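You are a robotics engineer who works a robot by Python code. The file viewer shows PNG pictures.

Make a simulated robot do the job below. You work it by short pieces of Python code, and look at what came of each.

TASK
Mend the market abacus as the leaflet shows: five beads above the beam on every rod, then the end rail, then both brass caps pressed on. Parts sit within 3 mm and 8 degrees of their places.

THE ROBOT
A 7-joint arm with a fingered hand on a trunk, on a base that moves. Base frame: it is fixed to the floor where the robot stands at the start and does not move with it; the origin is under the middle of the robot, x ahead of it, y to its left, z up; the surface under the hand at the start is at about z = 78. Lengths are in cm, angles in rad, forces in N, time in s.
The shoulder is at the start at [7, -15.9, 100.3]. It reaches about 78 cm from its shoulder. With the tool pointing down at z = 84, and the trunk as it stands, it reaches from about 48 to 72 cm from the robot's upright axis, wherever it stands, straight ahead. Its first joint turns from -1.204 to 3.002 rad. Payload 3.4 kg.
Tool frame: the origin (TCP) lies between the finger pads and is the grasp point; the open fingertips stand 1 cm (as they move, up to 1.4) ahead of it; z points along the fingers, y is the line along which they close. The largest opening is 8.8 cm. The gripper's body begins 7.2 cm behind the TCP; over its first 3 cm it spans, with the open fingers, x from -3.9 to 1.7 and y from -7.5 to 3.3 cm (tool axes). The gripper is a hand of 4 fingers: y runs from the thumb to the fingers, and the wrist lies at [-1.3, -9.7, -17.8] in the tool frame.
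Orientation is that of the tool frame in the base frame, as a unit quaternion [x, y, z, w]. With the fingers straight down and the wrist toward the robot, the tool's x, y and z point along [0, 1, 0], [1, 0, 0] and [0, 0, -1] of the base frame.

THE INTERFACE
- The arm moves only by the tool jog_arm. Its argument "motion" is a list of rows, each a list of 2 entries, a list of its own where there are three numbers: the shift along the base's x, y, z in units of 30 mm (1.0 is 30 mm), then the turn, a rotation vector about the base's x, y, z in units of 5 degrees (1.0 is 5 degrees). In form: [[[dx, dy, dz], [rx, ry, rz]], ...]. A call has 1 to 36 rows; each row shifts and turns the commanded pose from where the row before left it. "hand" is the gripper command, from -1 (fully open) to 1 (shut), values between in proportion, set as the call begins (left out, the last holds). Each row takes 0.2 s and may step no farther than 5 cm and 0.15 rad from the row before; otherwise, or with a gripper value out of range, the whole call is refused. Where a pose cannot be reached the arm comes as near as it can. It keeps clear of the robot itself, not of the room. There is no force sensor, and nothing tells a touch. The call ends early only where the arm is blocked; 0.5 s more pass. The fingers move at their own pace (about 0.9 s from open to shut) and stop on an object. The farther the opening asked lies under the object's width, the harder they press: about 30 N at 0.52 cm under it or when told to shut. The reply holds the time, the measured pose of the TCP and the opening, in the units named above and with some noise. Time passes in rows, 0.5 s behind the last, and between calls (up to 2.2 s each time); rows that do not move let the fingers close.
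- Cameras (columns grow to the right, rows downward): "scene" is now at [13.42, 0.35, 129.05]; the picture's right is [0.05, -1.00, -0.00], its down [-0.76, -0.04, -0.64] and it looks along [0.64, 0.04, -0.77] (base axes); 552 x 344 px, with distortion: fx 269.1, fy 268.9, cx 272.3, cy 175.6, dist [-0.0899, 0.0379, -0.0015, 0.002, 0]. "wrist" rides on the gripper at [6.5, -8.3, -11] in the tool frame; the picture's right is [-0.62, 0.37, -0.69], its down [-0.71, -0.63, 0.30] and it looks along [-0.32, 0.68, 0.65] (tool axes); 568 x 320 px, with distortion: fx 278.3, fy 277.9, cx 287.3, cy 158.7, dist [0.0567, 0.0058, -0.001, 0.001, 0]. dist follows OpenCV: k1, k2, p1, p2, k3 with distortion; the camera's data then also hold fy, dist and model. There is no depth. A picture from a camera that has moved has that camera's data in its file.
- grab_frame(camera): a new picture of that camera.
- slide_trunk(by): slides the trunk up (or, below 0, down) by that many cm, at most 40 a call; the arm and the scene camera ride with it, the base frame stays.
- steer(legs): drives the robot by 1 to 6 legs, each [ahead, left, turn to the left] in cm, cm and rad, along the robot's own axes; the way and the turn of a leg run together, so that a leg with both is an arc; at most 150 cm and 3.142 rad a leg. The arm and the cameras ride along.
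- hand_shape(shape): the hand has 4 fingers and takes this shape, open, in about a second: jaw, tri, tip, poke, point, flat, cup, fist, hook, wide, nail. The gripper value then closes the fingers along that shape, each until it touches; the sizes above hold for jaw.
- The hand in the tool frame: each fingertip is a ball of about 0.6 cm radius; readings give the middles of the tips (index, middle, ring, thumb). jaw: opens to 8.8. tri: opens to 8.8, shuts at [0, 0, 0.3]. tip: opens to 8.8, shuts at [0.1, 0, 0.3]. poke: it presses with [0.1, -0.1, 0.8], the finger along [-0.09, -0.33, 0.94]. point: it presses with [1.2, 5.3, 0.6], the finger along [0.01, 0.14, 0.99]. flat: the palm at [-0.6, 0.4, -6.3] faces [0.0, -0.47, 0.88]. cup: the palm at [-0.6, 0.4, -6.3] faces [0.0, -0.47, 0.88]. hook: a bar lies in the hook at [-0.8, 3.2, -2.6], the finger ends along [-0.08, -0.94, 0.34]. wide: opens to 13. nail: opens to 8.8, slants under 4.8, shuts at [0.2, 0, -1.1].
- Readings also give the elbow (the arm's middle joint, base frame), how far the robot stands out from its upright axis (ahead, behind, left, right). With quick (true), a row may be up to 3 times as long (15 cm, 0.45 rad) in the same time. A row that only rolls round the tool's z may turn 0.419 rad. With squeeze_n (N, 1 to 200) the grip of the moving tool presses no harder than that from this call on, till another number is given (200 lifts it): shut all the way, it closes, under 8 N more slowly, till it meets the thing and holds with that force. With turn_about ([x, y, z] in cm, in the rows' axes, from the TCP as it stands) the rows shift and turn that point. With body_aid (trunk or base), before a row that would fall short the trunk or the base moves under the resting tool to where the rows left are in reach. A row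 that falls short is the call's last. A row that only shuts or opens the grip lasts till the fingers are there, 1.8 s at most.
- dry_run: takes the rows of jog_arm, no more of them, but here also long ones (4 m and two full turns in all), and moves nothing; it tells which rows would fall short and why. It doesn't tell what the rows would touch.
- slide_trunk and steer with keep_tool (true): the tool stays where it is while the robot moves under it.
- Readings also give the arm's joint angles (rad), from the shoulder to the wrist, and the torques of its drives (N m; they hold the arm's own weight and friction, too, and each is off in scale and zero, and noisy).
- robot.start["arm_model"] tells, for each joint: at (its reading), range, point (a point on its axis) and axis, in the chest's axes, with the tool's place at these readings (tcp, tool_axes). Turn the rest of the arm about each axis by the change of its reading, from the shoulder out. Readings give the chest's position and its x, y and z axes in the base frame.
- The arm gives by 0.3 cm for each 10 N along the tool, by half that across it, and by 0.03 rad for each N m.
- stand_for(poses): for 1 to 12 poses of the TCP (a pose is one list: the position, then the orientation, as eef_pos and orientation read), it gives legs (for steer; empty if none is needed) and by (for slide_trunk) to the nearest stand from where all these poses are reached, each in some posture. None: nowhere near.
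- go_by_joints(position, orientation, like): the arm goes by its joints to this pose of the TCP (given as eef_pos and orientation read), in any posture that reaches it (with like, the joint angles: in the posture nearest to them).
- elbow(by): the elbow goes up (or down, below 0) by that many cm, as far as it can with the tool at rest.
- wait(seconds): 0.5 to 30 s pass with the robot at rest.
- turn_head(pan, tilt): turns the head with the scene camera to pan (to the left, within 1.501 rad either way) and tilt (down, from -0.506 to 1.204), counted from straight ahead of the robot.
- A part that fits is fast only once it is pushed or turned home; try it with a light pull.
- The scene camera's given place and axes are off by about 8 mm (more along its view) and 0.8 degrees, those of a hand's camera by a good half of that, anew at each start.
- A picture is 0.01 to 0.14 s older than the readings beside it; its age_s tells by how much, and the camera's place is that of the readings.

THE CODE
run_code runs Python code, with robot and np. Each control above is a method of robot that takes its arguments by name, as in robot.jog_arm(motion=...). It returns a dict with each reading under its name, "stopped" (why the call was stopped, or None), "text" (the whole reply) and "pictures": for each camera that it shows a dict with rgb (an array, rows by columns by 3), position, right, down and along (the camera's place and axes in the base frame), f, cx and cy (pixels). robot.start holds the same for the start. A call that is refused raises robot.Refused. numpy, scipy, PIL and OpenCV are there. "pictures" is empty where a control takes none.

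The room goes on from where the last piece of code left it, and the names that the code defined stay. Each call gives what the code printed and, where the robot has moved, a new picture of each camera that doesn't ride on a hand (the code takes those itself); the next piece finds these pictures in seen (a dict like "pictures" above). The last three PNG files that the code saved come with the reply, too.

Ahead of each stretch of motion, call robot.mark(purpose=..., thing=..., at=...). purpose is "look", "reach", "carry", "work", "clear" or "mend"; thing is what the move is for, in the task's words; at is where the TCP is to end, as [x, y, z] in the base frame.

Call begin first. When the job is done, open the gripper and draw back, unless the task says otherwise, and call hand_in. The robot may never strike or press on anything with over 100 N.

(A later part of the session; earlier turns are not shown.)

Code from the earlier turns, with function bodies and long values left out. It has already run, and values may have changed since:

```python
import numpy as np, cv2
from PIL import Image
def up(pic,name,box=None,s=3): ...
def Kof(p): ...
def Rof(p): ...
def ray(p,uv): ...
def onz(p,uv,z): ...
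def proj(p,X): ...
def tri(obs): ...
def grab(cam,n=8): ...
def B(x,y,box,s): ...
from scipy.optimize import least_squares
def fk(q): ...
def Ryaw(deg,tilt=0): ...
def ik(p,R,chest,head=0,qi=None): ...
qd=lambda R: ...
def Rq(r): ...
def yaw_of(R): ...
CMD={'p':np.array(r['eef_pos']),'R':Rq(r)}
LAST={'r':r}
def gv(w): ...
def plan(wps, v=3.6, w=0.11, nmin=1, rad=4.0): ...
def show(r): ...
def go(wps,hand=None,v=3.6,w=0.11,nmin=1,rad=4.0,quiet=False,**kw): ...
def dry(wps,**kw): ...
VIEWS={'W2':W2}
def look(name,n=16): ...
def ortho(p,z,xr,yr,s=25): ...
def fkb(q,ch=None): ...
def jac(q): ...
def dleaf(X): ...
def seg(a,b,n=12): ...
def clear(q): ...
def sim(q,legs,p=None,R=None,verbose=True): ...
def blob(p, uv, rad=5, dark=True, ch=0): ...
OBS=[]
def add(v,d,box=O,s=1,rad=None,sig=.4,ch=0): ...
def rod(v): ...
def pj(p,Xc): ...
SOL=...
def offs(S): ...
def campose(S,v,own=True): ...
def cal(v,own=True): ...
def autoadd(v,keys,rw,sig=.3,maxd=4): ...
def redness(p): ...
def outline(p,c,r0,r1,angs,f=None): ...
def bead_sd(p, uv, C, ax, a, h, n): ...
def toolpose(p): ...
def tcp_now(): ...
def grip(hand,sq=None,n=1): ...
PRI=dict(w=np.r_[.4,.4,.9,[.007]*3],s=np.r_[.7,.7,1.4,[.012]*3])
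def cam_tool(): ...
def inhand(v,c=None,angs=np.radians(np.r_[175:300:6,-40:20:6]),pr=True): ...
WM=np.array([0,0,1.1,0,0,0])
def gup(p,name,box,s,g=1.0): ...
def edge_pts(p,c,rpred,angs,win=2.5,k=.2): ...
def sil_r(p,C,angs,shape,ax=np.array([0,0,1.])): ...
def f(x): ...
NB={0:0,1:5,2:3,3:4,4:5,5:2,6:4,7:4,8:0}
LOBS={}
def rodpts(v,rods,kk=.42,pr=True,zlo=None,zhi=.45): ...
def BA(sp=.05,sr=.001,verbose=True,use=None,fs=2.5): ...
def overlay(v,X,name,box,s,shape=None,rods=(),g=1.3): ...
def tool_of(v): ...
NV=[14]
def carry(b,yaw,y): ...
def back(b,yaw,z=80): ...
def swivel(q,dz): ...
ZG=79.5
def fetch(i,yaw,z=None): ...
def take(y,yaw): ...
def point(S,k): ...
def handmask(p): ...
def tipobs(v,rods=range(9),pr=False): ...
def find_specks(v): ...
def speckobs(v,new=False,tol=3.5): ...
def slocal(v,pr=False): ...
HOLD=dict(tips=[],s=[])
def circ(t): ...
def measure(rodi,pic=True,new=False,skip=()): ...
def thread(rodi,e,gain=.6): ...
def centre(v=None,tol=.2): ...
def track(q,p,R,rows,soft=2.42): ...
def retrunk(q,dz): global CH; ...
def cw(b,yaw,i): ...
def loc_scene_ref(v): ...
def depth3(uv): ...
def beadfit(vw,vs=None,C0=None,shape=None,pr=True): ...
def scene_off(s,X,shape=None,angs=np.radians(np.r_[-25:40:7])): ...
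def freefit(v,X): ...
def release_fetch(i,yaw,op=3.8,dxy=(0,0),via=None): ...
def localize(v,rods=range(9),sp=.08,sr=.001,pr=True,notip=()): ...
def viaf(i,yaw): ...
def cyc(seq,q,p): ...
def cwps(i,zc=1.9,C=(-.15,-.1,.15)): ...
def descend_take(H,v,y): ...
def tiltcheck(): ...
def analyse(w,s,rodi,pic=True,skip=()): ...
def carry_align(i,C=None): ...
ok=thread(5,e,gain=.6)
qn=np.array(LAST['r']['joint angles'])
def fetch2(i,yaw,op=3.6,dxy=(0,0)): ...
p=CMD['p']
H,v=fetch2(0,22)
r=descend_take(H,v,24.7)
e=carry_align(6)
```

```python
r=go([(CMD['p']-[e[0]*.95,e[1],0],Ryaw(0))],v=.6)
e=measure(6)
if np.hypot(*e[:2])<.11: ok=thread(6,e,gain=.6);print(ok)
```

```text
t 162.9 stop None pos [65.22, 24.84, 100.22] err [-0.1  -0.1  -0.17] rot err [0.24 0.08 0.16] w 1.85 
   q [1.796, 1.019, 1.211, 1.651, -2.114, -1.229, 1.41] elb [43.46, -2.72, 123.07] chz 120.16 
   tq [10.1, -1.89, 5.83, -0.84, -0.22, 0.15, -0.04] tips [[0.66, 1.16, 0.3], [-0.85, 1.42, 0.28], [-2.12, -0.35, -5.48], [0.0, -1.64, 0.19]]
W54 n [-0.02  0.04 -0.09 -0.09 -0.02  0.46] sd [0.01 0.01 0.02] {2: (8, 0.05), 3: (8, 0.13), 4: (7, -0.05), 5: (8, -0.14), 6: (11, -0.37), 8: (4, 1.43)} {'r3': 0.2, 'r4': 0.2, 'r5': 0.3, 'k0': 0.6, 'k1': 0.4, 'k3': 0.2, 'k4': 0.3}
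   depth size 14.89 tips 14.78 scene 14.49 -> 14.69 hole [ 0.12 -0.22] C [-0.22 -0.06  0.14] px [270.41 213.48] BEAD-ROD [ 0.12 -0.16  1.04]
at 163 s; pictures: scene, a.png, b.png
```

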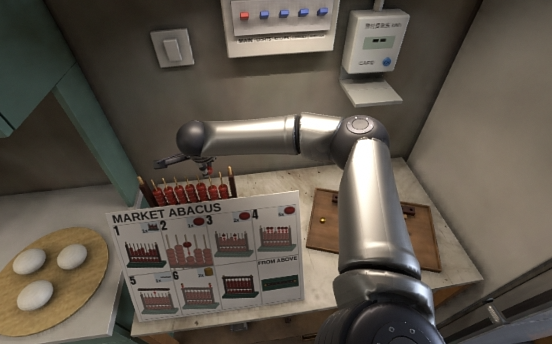

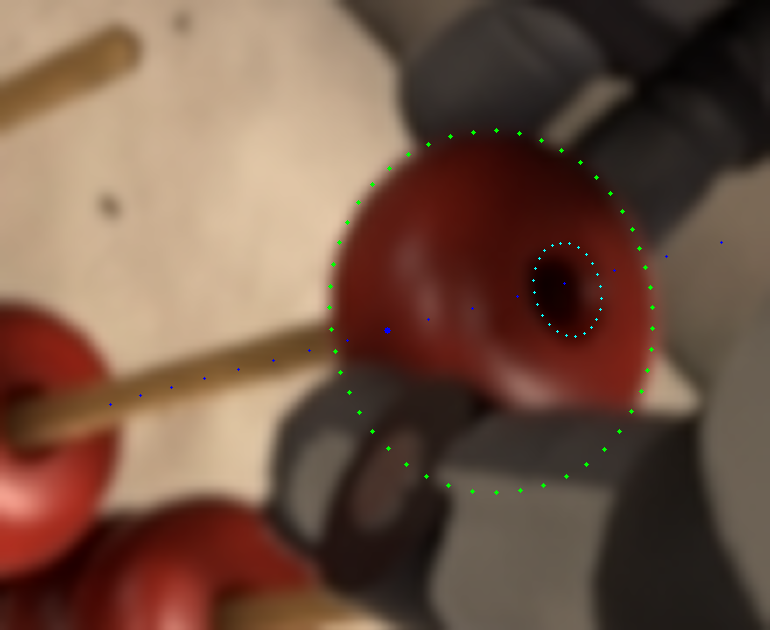

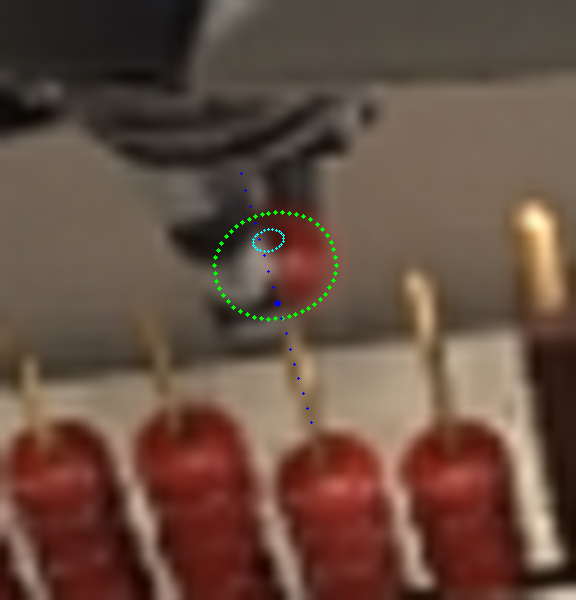

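```python
_loc=localize
def localize(v,rods=range(8),**kw): return _loc(v,rods,**kw)
HOLD['s'].pop();HOLD['tips'].pop()
e=analyse('W54','S54',6)
```

```text
W54 n [-0.05  0.05 -0.07  0.08 -0.07  0.07] sd [0.01 0.01 0.02] {2: (8, 0.01), 3: (8, 0.0), 4: (7, -0.11), 5: (8, 0.02), 6: (11, 0.01)} {'r3': 0.2, 'r4': 0.1, 'r5': 0.1, 'k0': 0.1, 'k1': 0.2, 'k3': 0.1, 'k4': 0.0}
   depth size 14.89 tips 14.78 scene 14.49 -> 14.69 hole [ 0.12 -0.22] C [-0.22 -0.06  0.14] px [270.41 213.48] BEAD-ROD [ 0.07 -0.16  1.05]
at 163 s; pictures: a.png, b.png
```

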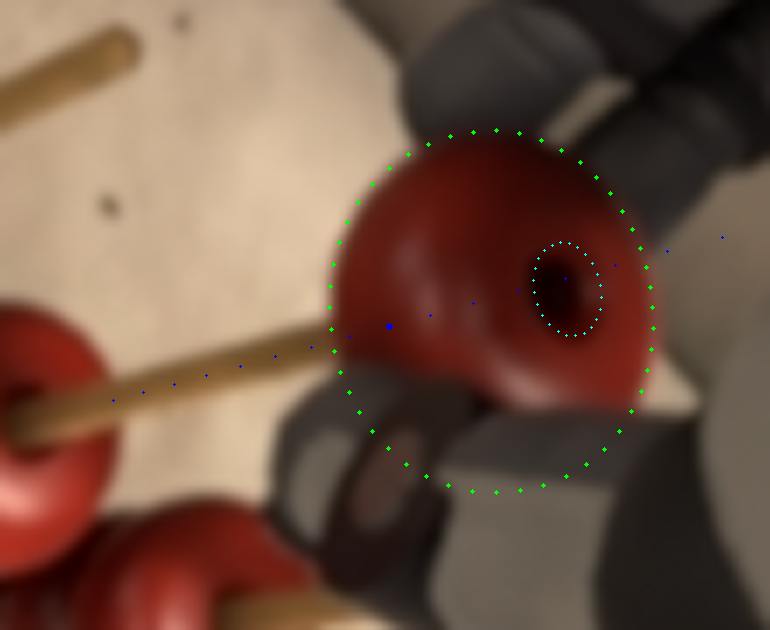

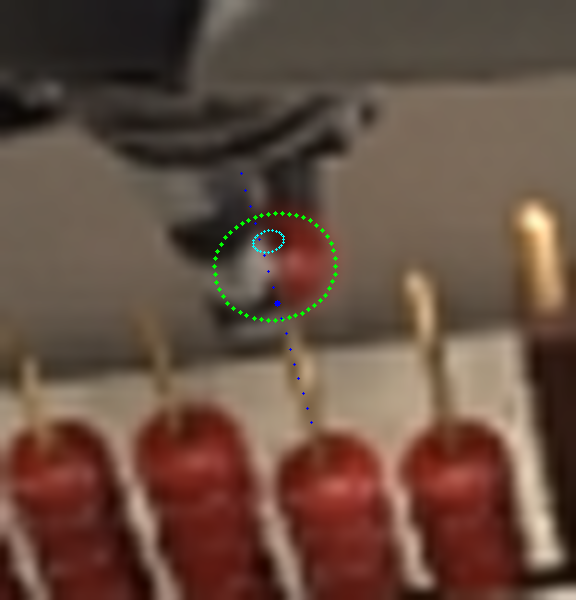

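```python
r=go([(CMD['p']+[-.03,.15,0],Ryaw(0))],v=.6)
e=measure(6)
if np.hypot(*e[:2])<.11: ok=thread(6,e,gain=.6);print(ok)
```

```text
t 163.4 stop None pos [65.22, 25.12, 100.22] err [-0.07  0.03 -0.17] rot err [0.24 0.08 0.16] w 1.85 
   q [1.796, 1.014, 1.211, 1.649, -2.112, -1.232, 1.414] elb [43.22, -2.38, 123.04] chz 120.16 
   tq [10.98, -1.73, 5.87, -0.39, -0.25, 0.01, 0.02] tips [[0.66, 1.16, 0.3], [-0.85, 1.42, 0.28], [-2.12, -0.35, -5.48], [0.0, -1.64, 0.19]]
W55 n [ 0.02 -0.   -0.04 -0.07 -0.06 -0.05] sd [0.01 0.01 0.02] {2: (8, 0.01), 3: (8, -0.02), 4: (5, 0.01), 5: (8, 0.03), 6: (9, -0.02)} {'r3': 0.2, 'r4': 0.1, 'r5': 0.1, 'k0': 0.0, 'k1': 0.4, 'k6': 0.1, 'k4': 0.0}
   depth size 14.87 tips 14.78 scene 14.51 -> 14.69 hole [ 0.09 -0.26] C [-0.22 -0.06  0.14] px [270.41 213.51] BEAD-ROD [0.04 0.02 1.14]
t 165.0 stop None pos [65.16, 25.16, 99.49] err [-0.11  0.08 -0.11] rot err [0.24 0.08 0.16] w 1.86 
   q [1.782, 1.007, 1.201, 1.641, -2.122, -1.215, 1.426] elb [43.58, -2.24, 122.7] chz 120.16 
   tq [10.63, -2.11, 6.18, -0.22, -0.2, 0.38, 0.04] tips [[0.66, 1.16, 0.3], [-0.85, 1.42, 0.28], [-2.12, -0.35, -5.48], [0.0, -1.64, 0.19]]
W56 n [-0.06 -0.05 -0.1   0.03 -0.03  0.08] sd [0.01 0.01 0.02] {2: (7, 0.03), 3: (8, -0.03), 4: (8, -0.05), 5: (8, -0.0), 6: (4, 0.04)} {'r3': 0.3, 'r4': 0.1, 'r5': 0.0, 'k0': 0.1, 'k6': 0.1, 'k4': 0.1}
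   depth size 14.65 tips 14.76 scene 14.46 -> 14.67 hole [-0.44 -0.91] C [-0.26 -0.09  0.11] px [270.98 214.31] BEAD-ROD [0.07 0.02 0.28]
shift px 1.0
t 166.3 stop None pos [65.14, 25.09, 98.15] err [-0.08  0.03  0.08] rot err [0.24 0.08 0.16] w 1.77 
   q [1.763, 1.005, 1.185, 1.644, -2.145, -1.192, 1.454] elb [43.32, -2.45, 122.13] chz 120.16 
   tq [9.85, -1.74, 5.69, 0.5, 0.07, 0.44, 0.05] tips [[0.66, 1.16, 0.3], [-0.85, 1.42, 0.28], [-2.12, -0.35, -5.48], [0.0, -1.64, 0.19]]
W57 n [-0.02 -0.07 -0.05  0.05 -0.04 -0.  ] sd [0.01 0.01 0.02] {3: (8, -0.04), 4: (8, 0.02), 5: (8, -0.02)} {'r4': 0.1, 'r5': 0.0, 'k0': 0.1, 'k6': 0.1}
   depth size 14.70 tips 14.73 scene 14.47 -> 14.65 hole [-0.01 -0.42] C [-0.26 -0.07  0.08] px [271.44 214.05] BEAD-ROD [-0.04  0.01 -1.04]
shift px 1.2
True
at 166 s; pictures: scene, a.png, b.png
```

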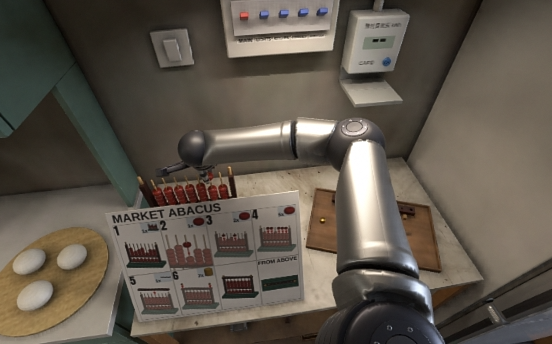

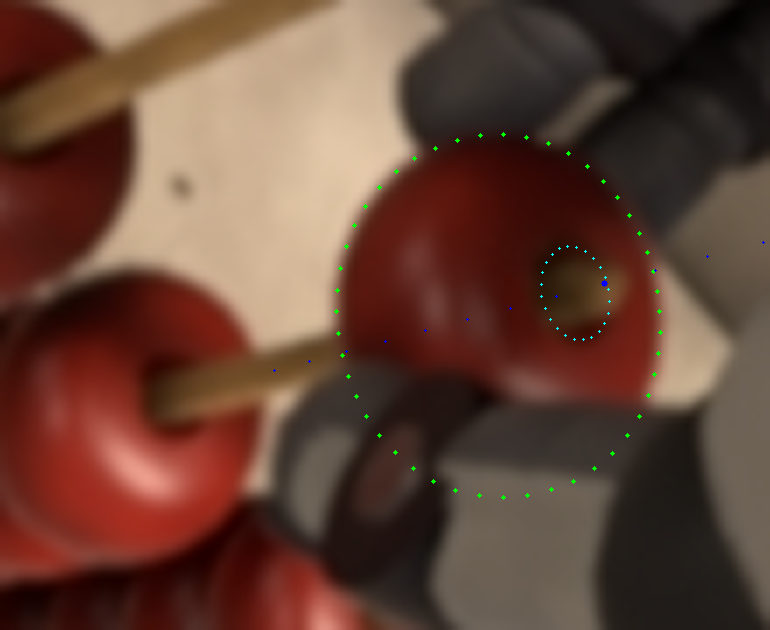

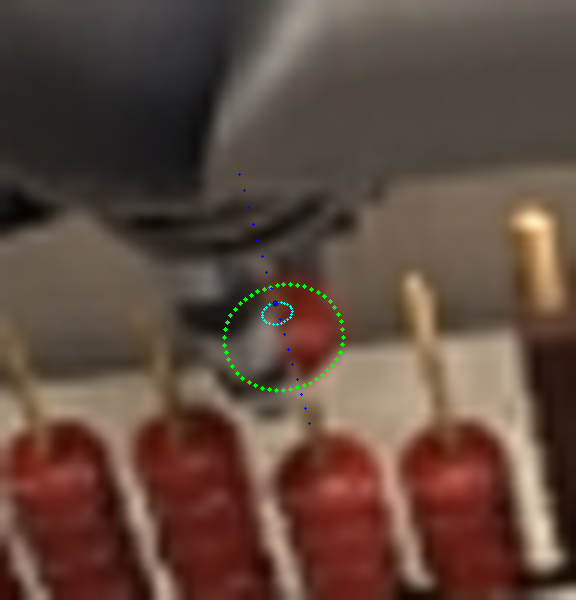

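```python
H,v=release_fetch(1,52,op=3.6,dxy=(.15,.15),via=viaf(1,52))
NB[6]=5
up(grab('scene'),'b.png',(125,155,250,215),8)
```

```text
t 167.7 stop None pos [65.09, 25.12, 98.12] err [-0.13  0.06  0.05] rot err [0.24 0.08 0.16] w 3.72 
   q [1.763, 1.005, 1.185, 1.644, -2.145, -1.19, 1.454] elb [43.32, -2.45, 122.13] chz 120.16 
   tq [10.67, -0.68, 6.0, -0.41, -0.28, 0.08, -0.01] tips [[0.68, 2.44, 0.34], [-0.77, 2.52, 0.29], [-2.11, -0.62, -4.68], [0.03, -2.62, 0.3]]
  -> [ 48.31 -11.36  81.6 ] 52 q [ 2.07  2.42  0.85  1.7  -1.42 -0.87 -1.08] elb [ 15.63 -20.58 109.11] clr [13.92  7.84  6.1   5.2   8.97] lim 0.13 err 0.00 dq 0.20
t 173.2 stop None pos [48.33, -11.08, 81.69] err [0.02 0.28 0.09] rot err [-0.15 -0.07  0.08] w 3.72 
   q [1.965, 2.351, 0.836, 1.716, -1.326, -0.775, -1.086] elb [16.56, -21.45, 111.75] chz 120.27 
   tq [-1.7, -4.1, 5.09, 1.4, 0.48, 0.2, -0.05] tips [[0.68, 2.44, 0.34], [-0.81, 2.35, 0.22], [-2.11, -0.62, -4.68], [0.03, -2.4, 0.28]]
W58 bead by hole [ 48.1  -11.77  80.23] map [ 48.16 -11.51  79.6 ] tcp [ 48.31 -11.37  81.7 ]
at 173 s; pictures: scene, a.png, b.png
```

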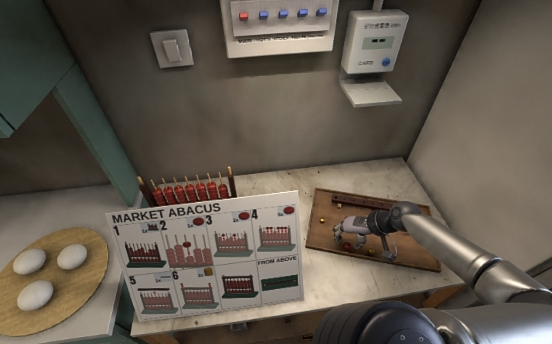

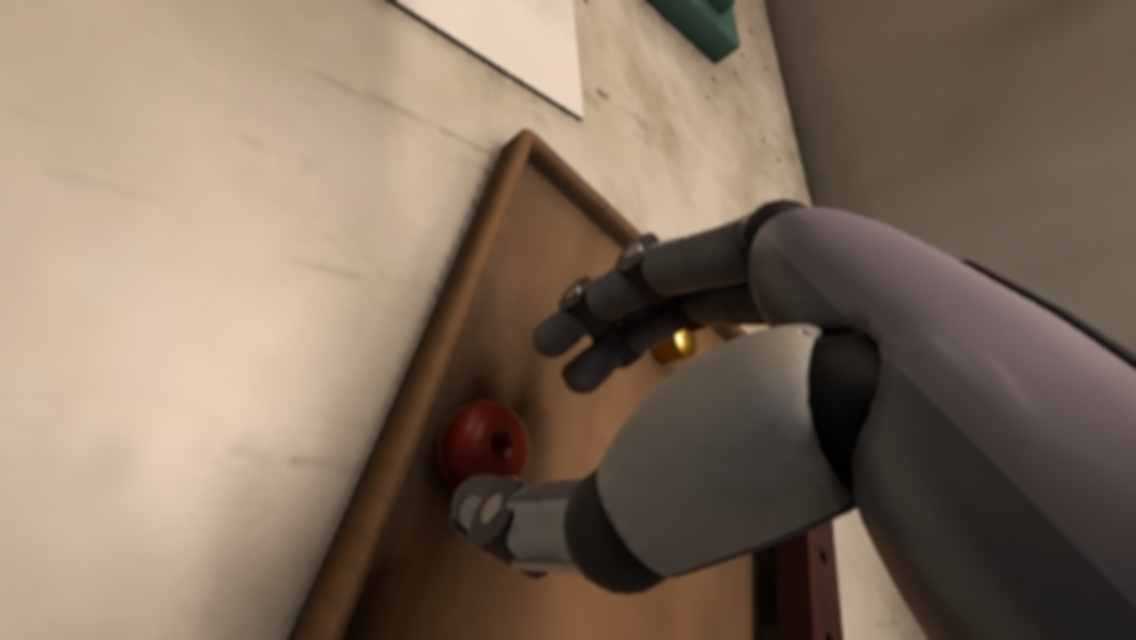

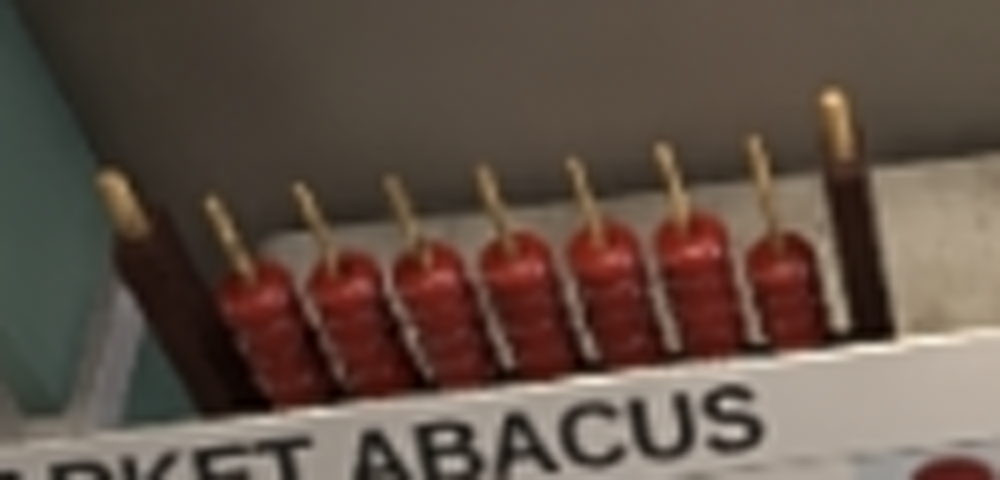

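```python
r=descend_take(H,v,21.7);up(VIEWS['W%d'%NV[0]],'c.png',(180,110,380,310),3)
e=carry_align(7)
```

```text
t 174.5 stop None pos [47.91, -11.64, 79.72] err [-0.2   0.19  0.26] rot err [-0.04 -0.11  0.08] w 3.72 
   q [2.012, 2.354, 0.771, 1.653, -1.304, -0.759, -1.155] elb [16.4, -20.87, 110.69] chz 120.27 
   tq [-1.87, -4.78, 4.9, 1.29, 0.38, 0.22, -0.05] tips [[0.68, 2.44, 0.34], [-0.81, 2.35, 0.22], [-2.11, -0.62, -4.68], [0.03, -2.4, 0.28]]
tcp [ 48.06 -11.79  79.61]
t 175.9 stop None pos [47.91, -11.65, 79.71] err [-0.2   0.18  0.25] rot err [-0.04 -0.11  0.08] w 1.86 
   q [2.012, 2.354, 0.771, 1.653, -1.304, -0.757, -1.155] elb [16.4, -20.87, 110.69] chz 120.27 
   tq [-2.41, -4.02, 5.34, 1.9, 0.39, 0.11, 0.0] tips [[0.73, 1.32, 0.4], [-0.64, 1.55, 0.37], [-2.16, -0.68, -4.78], [0.08, -1.59, 0.22]]
t 177.4 stop None pos [48.09, -11.73, 82.6] err [-0.12  0.1   0.14] rot err [-0.04 -0.11  0.08] w 1.85 
   q [1.927, 2.354, 0.873, 1.726, -1.299, -0.784, -1.096] elb [15.88, -21.64, 112.35] chz 120.27 
   tq [-2.94, -3.67, 5.48, 1.83, 0.4, 0.12, -0.01] tips [[0.73, 1.32, 0.4], [-0.82, 1.47, 0.3], [-2.02, -0.39, -5.57], [0.08, -1.59, 0.22]]
W59 tool [-0.42  0.19  0.52] px [269.99 213.63] res 0.57 31
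W59 tool [-0.42  0.19  0.52] px [269.99 213.63] res 0.57 31
  -> [ 65.12  21.96 101.24] 0 q [ 1.51  1.14  1.61  1.72 -2.22 -1.35  1.29] elb [ 42.56  -5.69 119.43] clr [12.86  8.86  7.12  6.39  8.97] lim 0.21 err 0.00 dq 0.22
t 182.2 stop None pos [65.02, 21.87, 101.47] err [-0.1  -0.09  0.23] rot err [-0.08 -0.08  0.32] w 1.72 
   q [1.618, 1.147, 1.487, 1.728, -2.182, -1.325, 1.307] elb [42.33, -5.84, 120.57] chz 120.13 
   tq [9.96, 0.3, 5.99, 0.27, -0.34, 0.06, 0.05] tips [[0.73, 1.32, 0.4], [-0.82, 1.47, 0.3], [-2.2, -0.39, -5.51], [-0.01, -1.62, 0.24]]
clear [13.9   9.58  7.26  6.58  9.35]
W60 n [-0.03  0.07 -0.02  0.08 -0.01  0.05] sd [0.01 0.01 0.02] {3: (8, 0.01), 4: (8, -0.03), 5: (8, 0.04), 6: (8, -0.01), 7: (16, 0.0)} {'r3': 0.3, 'r4': 0.1, 'r5': 0.2, 'r6': 0.0, 'k0': 0.1, 'k6': 0.1, 'k2': 0.2, 'k3': 0.1, 'k8': 0.2}
   depth size 14.82 tips 14.75 scene 14.56 -> 14.73 hole [-0.62 -0.88] C [-0.26 -0.08  0.19] px [270.03 214.5 ] BEAD-ROD [-0.11 -0.28  2.19]
t 183.0 stop None pos [65.16, 22.19, 100.41] err [-0.07 -0.05  0.22] rot err [-0.08 -0.08  0.16] w 1.72 
   q [1.604, 1.131, 1.473, 1.714, -2.196, -1.306, 1.326] elb [42.56, -5.21, 120.6] chz 120.13 
   tq [9.47, -0.56, 5.81, -0.27, -0.32, 0.2, 0.05] tips [[0.73, 1.32, 0.4], [-0.82, 1.47, 0.3], [-2.2, -0.39, -5.51], [-0.01, -1.62, 0.24]]
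W61 n [ 0.   -0.03  0.1   0.   -0.05  0.03] sd [0.01 0.01 0.02] {3: (8, -0.0), 4: (8, -0.02), 5: (8, 0.04), 6: (8, -0.07), 7: (7, 0.02)} {'r3': 0.3, 'r4': 0.0, 'r5': 0.1, 'r6': 0.3, 'k0': 0.2, 'k6': 0.1, 'k2': 0.2, 'k3': 0.1, 'k8': 0.2}
   depth size 14.75 tips 14.75 scene 14.57 -> 14.72 hole [-0.54 -0.92] C [-0.26 -0.09  0.19] px [270.   214.62] BEAD-ROD [-0.02  0.14  1.18]
at 183 s; pictures: scene, c.png, a.png, b.png
```

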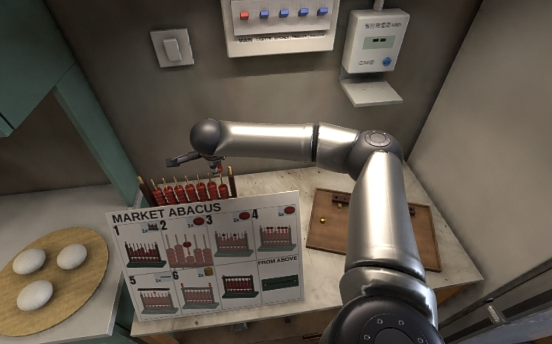

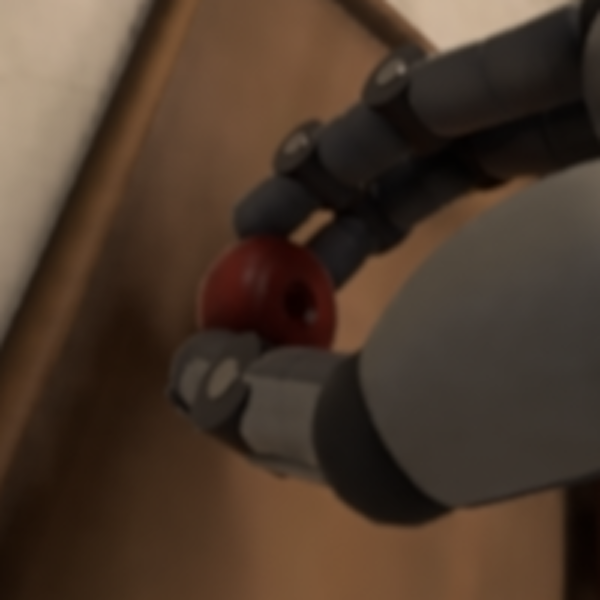

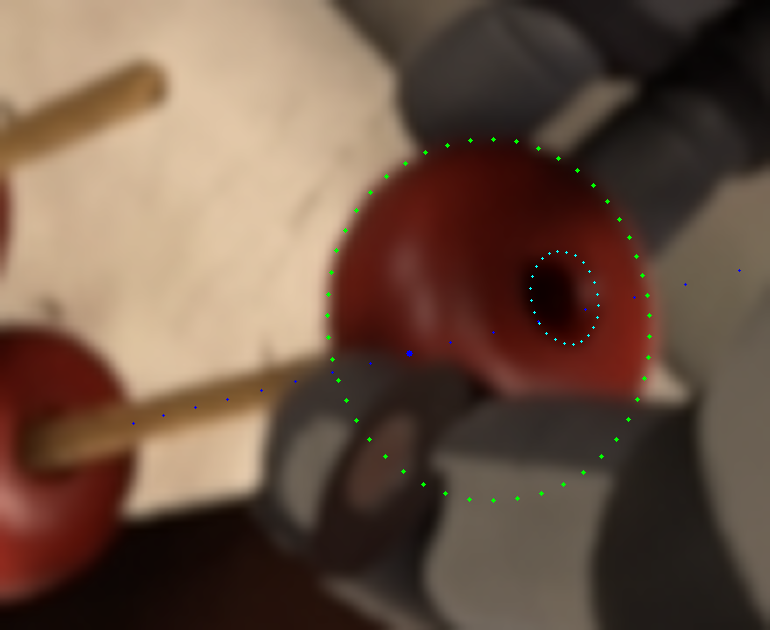

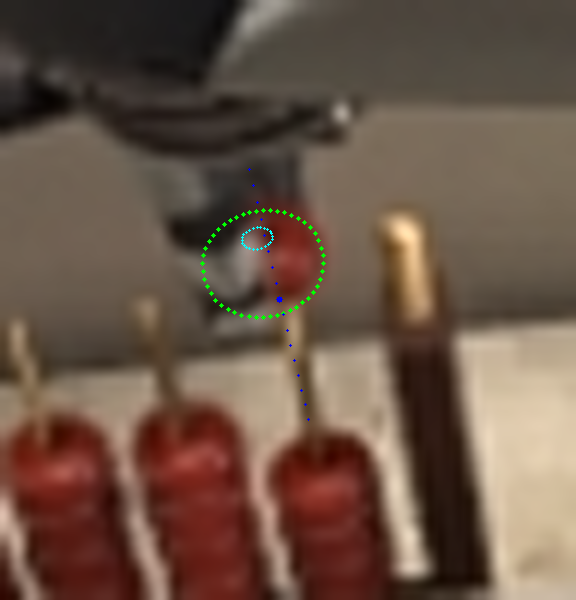

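```python
def thread(rodi,e,gain=.6,zend=-1.25):
    px0=HOLD['px'].copy()
    r=go([(CMD['p']+[-gain*e[0],-gain*e[1],-.25],Ryaw(0)),(CMD['p']+[-gain*e[0],-gain*e[1],.35-e[2]],Ryaw(0))],v=.35,rad=.1)
    e=measure(rodi,pic=False);sh=np.linalg.norm(HOLD['px']-px0);print('shift px %.1f'%sh)
    if sh>2.0 or e[2]>.62: measure(rodi);return False
    r=go([(CMD['p']+[-.7*e[0],-.7*e[1],zend-e[2]],Ryaw(0))],v=.6)
    e=measure(rodi,skip=(rodi,));print('shift px %.1f'%np.linalg.norm(HOLD['px']-px0));return True
r=go([(CMD['p']+[.02,-.12,-.08],Ryaw(0))],v=.6)
e=measure(7)
if np.hypot(*e[:2])<.11: ok=thread(7,e,gain=.6,zend=-.6);print(ok)
```

```text
t 183.6 stop None pos [65.03, 22.15, 100.34] err [-0.22  0.03  0.23] rot err [-0.08 -0.08  0.16] w 1.72 
   q [1.602, 1.134, 1.471, 1.716, -2.196, -1.302, 1.326] elb [42.69, -5.28, 119.73] chz 120.13 
   tq [9.74, 0.4, 6.07, 0.18, -0.29, 0.15, -0.02] tips [[0.73, 1.32, 0.4], [-0.82, 1.47, 0.3], [-2.2, -0.39, -5.51], [-0.01, -1.62, 0.24]]
W62 n [-0.17  0.15  0.1  -0.   -0.09 -0.  ] sd [0.01 0.01 0.02] {3: (8, 0.01), 4: (8, 0.0), 5: (8, 0.07), 6: (8, -0.04), 7: (7, -0.01)} {'r3': 0.4, 'r4': 0.2, 'r5': 0.2, 'r6': 0.2, 'k0': 0.2, 'k6': 0.0, 'k2': 0.2, 'k3': 0.1, 'k8': 0.2}
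   depth size 14.76 tips 14.75 scene 14.62 -> 14.73 hole [-0.52 -0.89] C [-0.26 -0.09  0.19] px [269.99 214.6 ] BEAD-ROD [-0.02  0.02  1.05]
t 184.6 stop None pos [65.18, 22.23, 99.64] err [-0.08  0.13  0.23] rot err [-0.    0.    0.32] w 1.71 
   q [1.592, 1.129, 1.461, 1.707, -2.206, -1.283, 1.335] elb [42.78, -5.24, 120.15] chz 120.13 
   tq [9.27, -0.6, 5.96, -0.11, -0.32, 0.23, 0.02] tips [[0.7, 1.19, 0.36], [-0.82, 1.47, 0.3], [-2.2, -0.39, -5.51], [-0.06, -1.57, 0.25]]
W63 n [-0.04  0.07  0.05 -0.03 -0.05 -0.03] sd [0.01 0.01 0.02] {3: (8, -0.0), 4: (8, -0.05), 5: (8, 0.06), 6: (8, 0.0), 7: (5, -0.02)} {'r4': 0.3, 'r5': 0.1, 'r6': 0.1, 'k6': 0.1, 'k2': 0.2, 'k3': 0.1, 'k8': 0.3}
   depth size 14.75 tips 14.76 scene 14.52 -> 14.71 hole [-0.37 -0.88] C [-0.3  -0.11  0.16] px [270.63 215.26] BEAD-ROD [ 0.09 -0.02  0.27]
shift px 0.9
t 185.6 stop None pos [65.2, 22.11, 98.75] err [ 0.   -0.01  0.21] rot err [-0.08 -0.08  0.16] w 1.71 
   q [1.58, 1.126, 1.449, 1.705, -2.218, -1.269, 1.353] elb [42.83, -5.3, 119.88] chz 120.13 
   tq [9.33, -0.85, 6.03, 0.46, -0.2, 0.34, 0.04] tips [[0.7, 1.19, 0.36], [-0.82, 1.47, 0.3], [-2.2, -0.39, -5.51], [-0.06, -1.57, 0.25]]
W64 n [-0.    0.01 -0.16  0.08 -0.12 -0.02] sd [0.01 0.01 0.02] {3: (5, -0.03), 4: (8, -0.03), 5: (8, 0.04), 6: (8, -0.01)} {'r4': 0.3, 'r5': 0.2, 'r6': 0.0, 'k2': 0.4, 'k6': 0.2, 'k3': 0.1, 'k8': 0.2}
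   depth size 14.77 tips 14.74 scene 14.65 -> 14.72 hole [-0.51 -0.89] C [-0.33 -0.11  0.15] px [271.24 215.65] BEAD-ROD [ 0.02  0.01 -0.56]
shift px 1.6
True
at 186 s; pictures: scene, a.png, b.png
```

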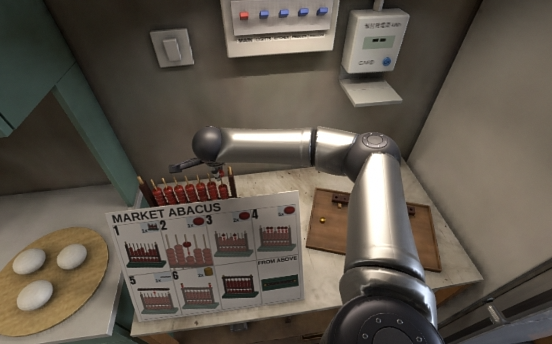

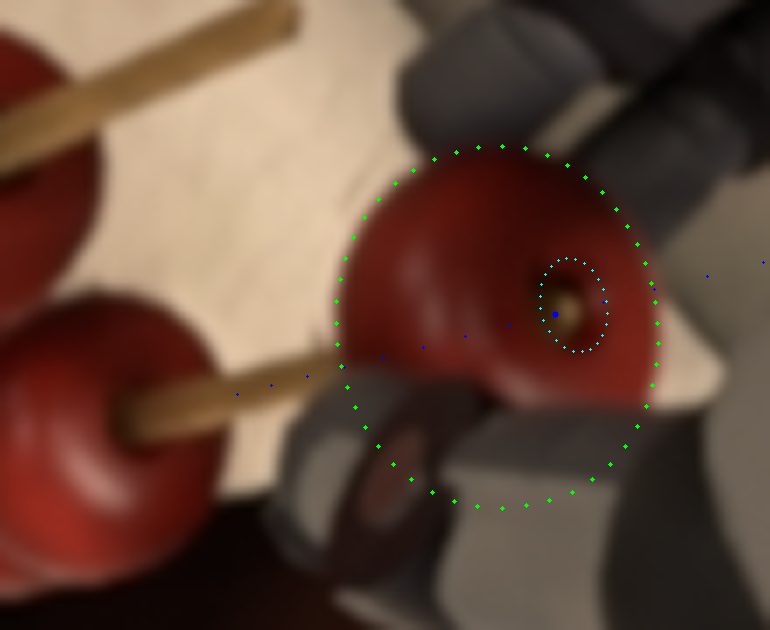

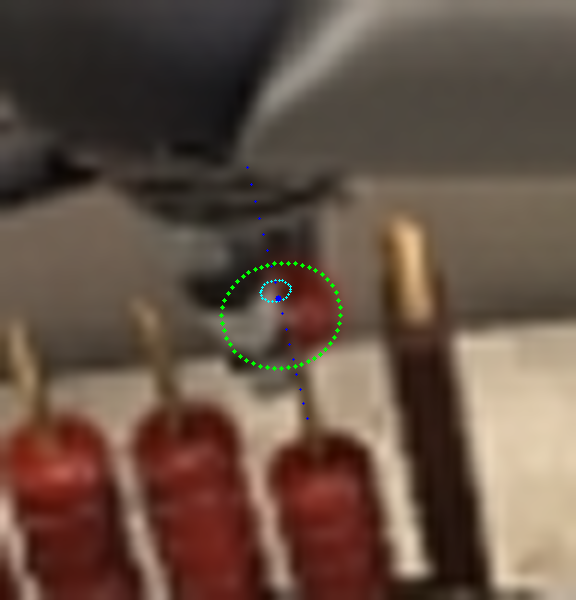

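```python
for v,k,H in [('W30','b5',(49.15,-34.16)),('W36','b7',(43.05,-32.6)),('W43','b6',(43.38,-24.94)),('W50','b0',(52.33,-4.65)),('W58','b1',(48.1,-11.77))]:
    uv=proj(cal(v),np.r_[H,SOL['bz']])[0];OBS.append((v,k,uv,.8))
print(autoadd('W30',['h6','h7'],.25,maxd=5),autoadd('W30',['h8'],.42,maxd=5),autoadd('W58',['h1','h2'],.25,maxd=6),autoadd('W50',['h2'],.25,maxd=6))
print([v for v in VIEWS if v[0]=='W'][-5:])
localize('W49')
for v in LOBS:
    if v[0]=='W' and v not in('W3','W12','W2'): LOBS[v]=[o for o in LOBS[v] if o[0]!=8]
USE={'S0','S1','S4','S30','S13','W0','W1','W2','W3','W4','W5','W6','W8','W12','W13','W15','W20','W21','W27','W30','W33','W36','W39','W43','W46','W49','W50','W53','W58','W60','W62'}
SOLOLD={k:v.copy() for k,v in SOL.items()}
WM[2]=.8;PRI['w'][2]=.4
D=BA(sp=.08,sr=.0008,fs=2,use=lambda v:v in USE);print(SOL['tz'])
p=cal('W5');Image.fromarray(ortho(p,SOL['rail'][2],(58,70),(-26,-9),60)).save('a.png')
p=cal('W30');Image.fromarray(ortho(p,SOL['rail'][2],(52,63),(-39,-25),60)).save('b.png')
up(VIEWS['W5'],'c.png',(190,0,330,130),8)
```

```text
{'h6': ([236.7, 43.4], [0.5, 3.3]), 'h7': ([268.6, 86.0], [0.4, 2.9])} {'h8': ([294.9, 121.1], [0.3, 2.5])} {'h1': ([411.0, 277.8], [0.8, 3.2])} {'h2': ([420.8, 303.5], [0.5, -0.5])}
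['W60', 'W61', 'W62', 'W63', 'W64']
W49 n [-0.01  0.13 -0.    0.04  0.06 -0.01] sd [0.01 0.01 0.02] {2: (8, -0.04), 3: (6, 0.04), 4: (6, 0.1), 5: (7, 0.0), 6: (8, -0.02)} {'r2': 0.1, 'r3': 0.1, 'r4': 0.3, 'r5': 0.2, 'r6': 0.6, 'k0': 0.1, 'k1': 0.8, 'k2': 0.3, 'k3': 0.2, 'k4': 0.2}
cost 151.4 1428
w [0.3693, 0.2259, 0.9732, -0.0064, 0.0017, -0.0035] +- [0.036, 0.034, 0.082, 0.002, 0.002, 0.001]
s [0.483, -0.2781, -0.2882, 0.0052, -0.0088, 0.0117] +- [0.161, 0.219, 0.124, 0.003, 0.002, 0.001]
ab [65.32, 30.6491, 98.8995, -0.0275, 1.8295] +- [0.059, 0.042, 0.071, 0.002, 0.074]
rail [60.3373, -24.2106, 81.1757, -0.3925] +- [0.052, 0.058, 0.076, 0.002]
sp [2.9983, 11.7947] +- [0.004, 0.015]
bz [80.0301] +- [0.078]
lean [-0.0008, 0.0006] +- [0.002, 0.001]
S0 rms 0.14 max 0.32 [ 0.05  0.03  0.06  0.01 -0.01 -0.06] 
S1 rms 0.32 max 1.04 [ 0.03 -0.01  0.01  0.02 -0.02 -0.02] {0: 0.02, 5: -0.14, 6: 0.11, 7: -0.14}
S13 rms 0.32 max 0.54 [-0.27 -0.1  -0.   -0.01  0.1  -0.  ] {2: -0.05, 3: -0.14, 4: 0.45, 5: 0.21, 6: -0.22, 7: -0.22}
S30 rms 0.22 max 0.67 [ 0.04  0.07 -0.03 -0.03 -0.04  0.01] {2: -0.13, 3: 0.08, 5: -0.14, 6: 0.11, 7: 0.07}
S4 rms 0.40 max 1.06 [ 0.1   0.   -0.03  0.03 -0.04  0.06] {2: -0.06, 5: 0.1, 6: -0.2}
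W0 rms 0.13 max 0.28 [-0.07 -0.02 -0.05 -0.01  0.04  0.03] 
W1 rms 0.07 max 0.17 [ 0.05  0.03  0.02  0.01 -0.03 -0.02] 
W12 rms 0.16 max 0.97 [-0.03  0.04 -0.11 -0.01 -0.05  0.08] {2: -0.02, 3: -0.02, 4: 0.09, 5: -0.02, 6: 0.01, 7: 0.0}
W13 rms 0.11 max 0.52 [ 0.08 -0.02  0.07  0.06  0.02  0.04] {2: -0.03, 3: 0.04, 4: -0.01, 5: -0.06, 6: 0.04}
W15 rms 0.14 max 0.76 [ 0.03  0.07 -0.04 -0.04  0.05  0.01] {2: -0.04, 3: 0.03, 4: 0.05, 5: -0.04}
W2 rms 0.26 max 1.53 [ 0.05 -0.01  0.08 -0.   -0.03  0.  ] {0: 0.04, 1: 0.02, 2: 0.1, 3: -0.09}
W20 rms 0.09 max 0.46 [ 0.02 -0.15  0.02 -0.01 -0.01  0.01] {0: 0.0, 1: -0.02, 2: -0.01, 5: 0.01}
W21 rms 0.07 max 0.16 [ 0.02  0.01 -0.06  0.02  0.01 -0.01] {0: -0.03, 1: 0.01, 2: 0.05, 5: -0.02}
W27 rms 0.07 max 0.35 [ 0.03 -0.04 -0.    0.02 -0.   -0.01] {2: -0.05, 3: 0.04, 4: 0.04, 5: -0.08}
W3 rms 0.11 max 0.50 [ 0.03 -0.17  0.08 -0.08  0.03 -0.04] {1: 0.02, 2: -0.01, 3: 0.02, 4: 0.0, 5: -0.0, 6: 0.01, 7: -0.0, 8: -0.02}
W30 rms 0.21 max 0.54 [ 0.02  0.1   0.06  0.01 -0.01  0.01] 
W33 rms 0.07 max 0.27 [-0.06  0.03 -0.03 -0.    0.03 -0.01] {0: 0.01, 1: -0.01, 2: 0.01, 5: 0.0}
W36 rms 0.22 max 0.23 [ 0.01 -0.05  0.03 -0.01 -0.    0.  ] 
W39 rms 0.08 max 0.24 [ 0.04 -0.02 -0.05 -0.03  0.03 -0.05] {1: -0.02, 2: 0.04, 3: 0.03, 5: -0.01, 6: -0.02}
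W4 rms 0.15 max 0.53 [-0.07 -0.05 -0.08 -0.02  0.04 -0.  ] 
W43 rms 0.22 max 0.22 [ 0.01 -0.05  0.03 -0.01  0.    0.  ] 
W46 rms 0.08 max 0.41 [-0.01 -0.02  0.02  0.01 -0.02 -0.03] {2: -0.02, 3: 0.03, 4: 0.03, 5: -0.06}
W49 rms 0.17 max 0.65 [-0.01  0.13 -0.01  0.01  0.03 -0.02] {2: -0.05, 3: 0.05, 4: 0.11, 5: 0.01, 6: -0.03}
W5 rms 0.43 max 1.30 [ 0.01 -0.05  0.01  0.03 -0.04 -0.02] 
W50 rms 0.26 max 0.49 [-0.02 -0.06 -0.04  0.01  0.02 -0.02] 
W53 rms 0.09 max 0.44 [ 0.    0.   -0.01  0.01  0.01  0.05] {2: 0.02, 3: -0.02, 4: -0.01, 5: -0.0, 6: 0.02}
W58 rms 0.20 max 0.31 [ 0.02  0.09 -0.03  0.01  0.01  0.01] 
W6 rms 0.05 max 0.09 [ 0.02 -0.02  0.06 -0.01 -0.01  0.  ] 
W60 rms 0.07 max 0.25 [-0.04  0.06 -0.04  0.03 -0.03  0.02] {3: 0.02, 4: -0.02, 5: 0.05, 6: -0.01, 7: -0.01}
W62 rms 0.10 max 0.40 [-0.18  0.14  0.08 -0.04 -0.09 -0.03] {3: 0.02, 4: 0.02, 5: 0.08, 6: -0.05, 7: -0.03}
W8 rms 0.04 max 0.08 [-0.01  0.05 -0.02  0.01  0.    0.  ] 
[77.94]
at 186 s; pictures: a.png, b.png, c.png
```

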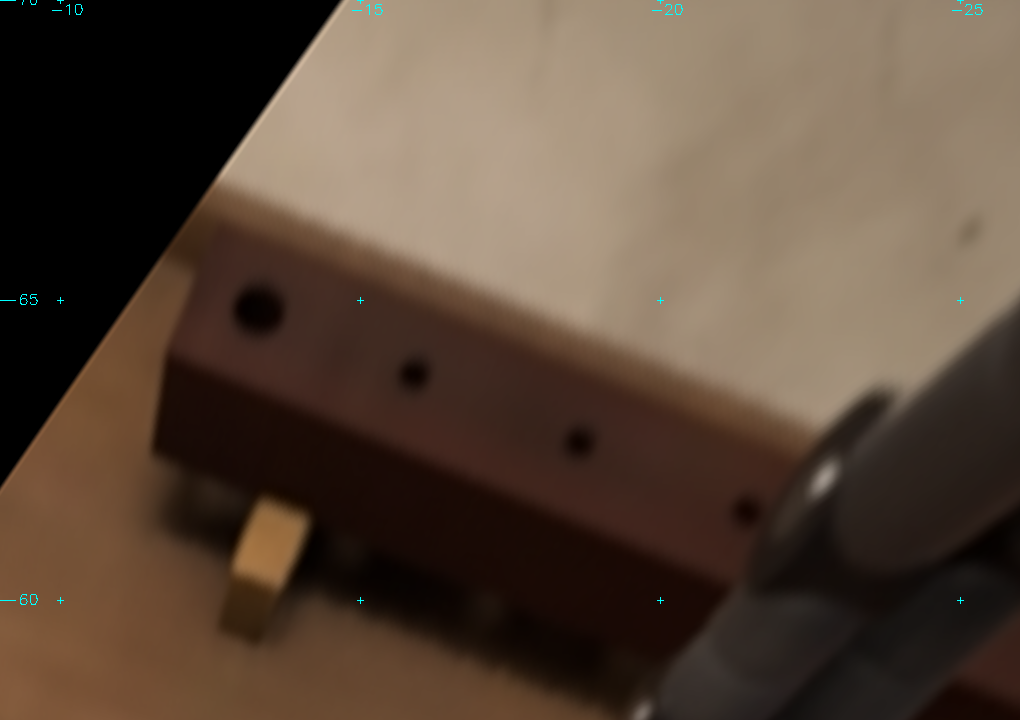

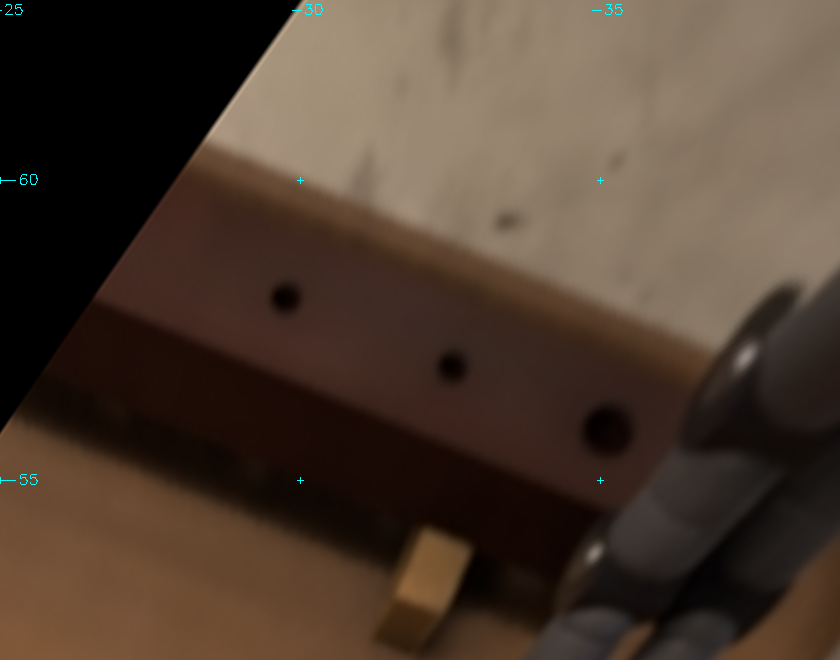

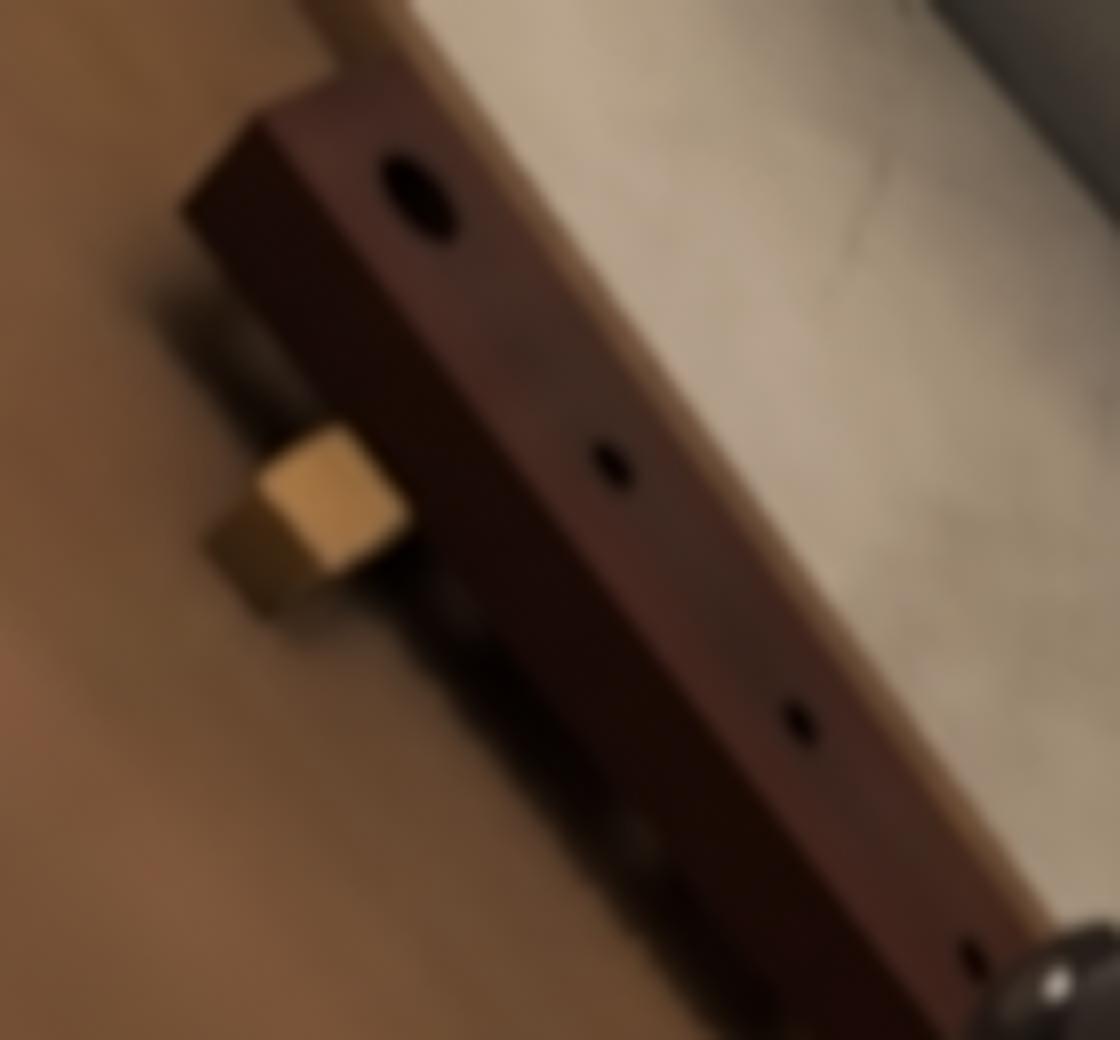

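```python
p=cal('W5');zt=SOL['rail'][2];a=SOL['rail']
ex=np.array([np.cos(a[3]),np.sin(a[3]),0]);ey=np.array([-ex[1],ex[0],0]);c0=np.r_[a[:2],zt]
loc=lambda X:np.array([(X-c0)@ex,(X-c0)@ey,X[2]-zt])
A=onz(p,B(262,118,(190,0),8),zt)[0];print('top near corner',loc(A))
def vert(p,A,uv):
    return least_squares(lambda z:proj(p,[A[0],A[1],z[0]])[0]-uv,[A[2]])
r_=vert(p,A,B(180,210,(190,0),8));print('bottom',r_.x-zt,r_.fun)
print('far edge',[loc(onz(p,B(x,y,(190,0),8),zt)[0]) for x,y in [(385,48),(700,470),(960,850)]])
zb=r_.x[0];print('support',[loc(onz(p,B(x,y,(190,0),8),zb)[0]) for x,y in [(257,483),(335,572),(412,512),(338,425)]])
for v in ['W20','W21','W33']: localize(v,pr=False)
gup(VIEWS['W20'],'a.png',(130,105,220,180),12,2.2)
gup(VIEWS['W5'],'b.png',(60,0,130,62),14,1.3)
gup(VIEWS['W49'],'c.png',(225,265,310,320),12,1.6)
```

```text
top near corner [-1.23 12.9   0.  ]
bottom [-1.31] [0.36 0.3 ]
far edge [array([ 0.94, 13.01,  0.  ]), array([1.17, 8.45, 0.  ]), array([1.  , 3.84, 0.  ])]
support [array([-2.71, 10.73, -1.31]), array([-2.62,  9.76, -1.31]), array([-1.22,  9.8 , -1.31]), array([-1.31, 10.77, -1.31])]
at 186 s; pictures: a.png, b.png, c.png
```

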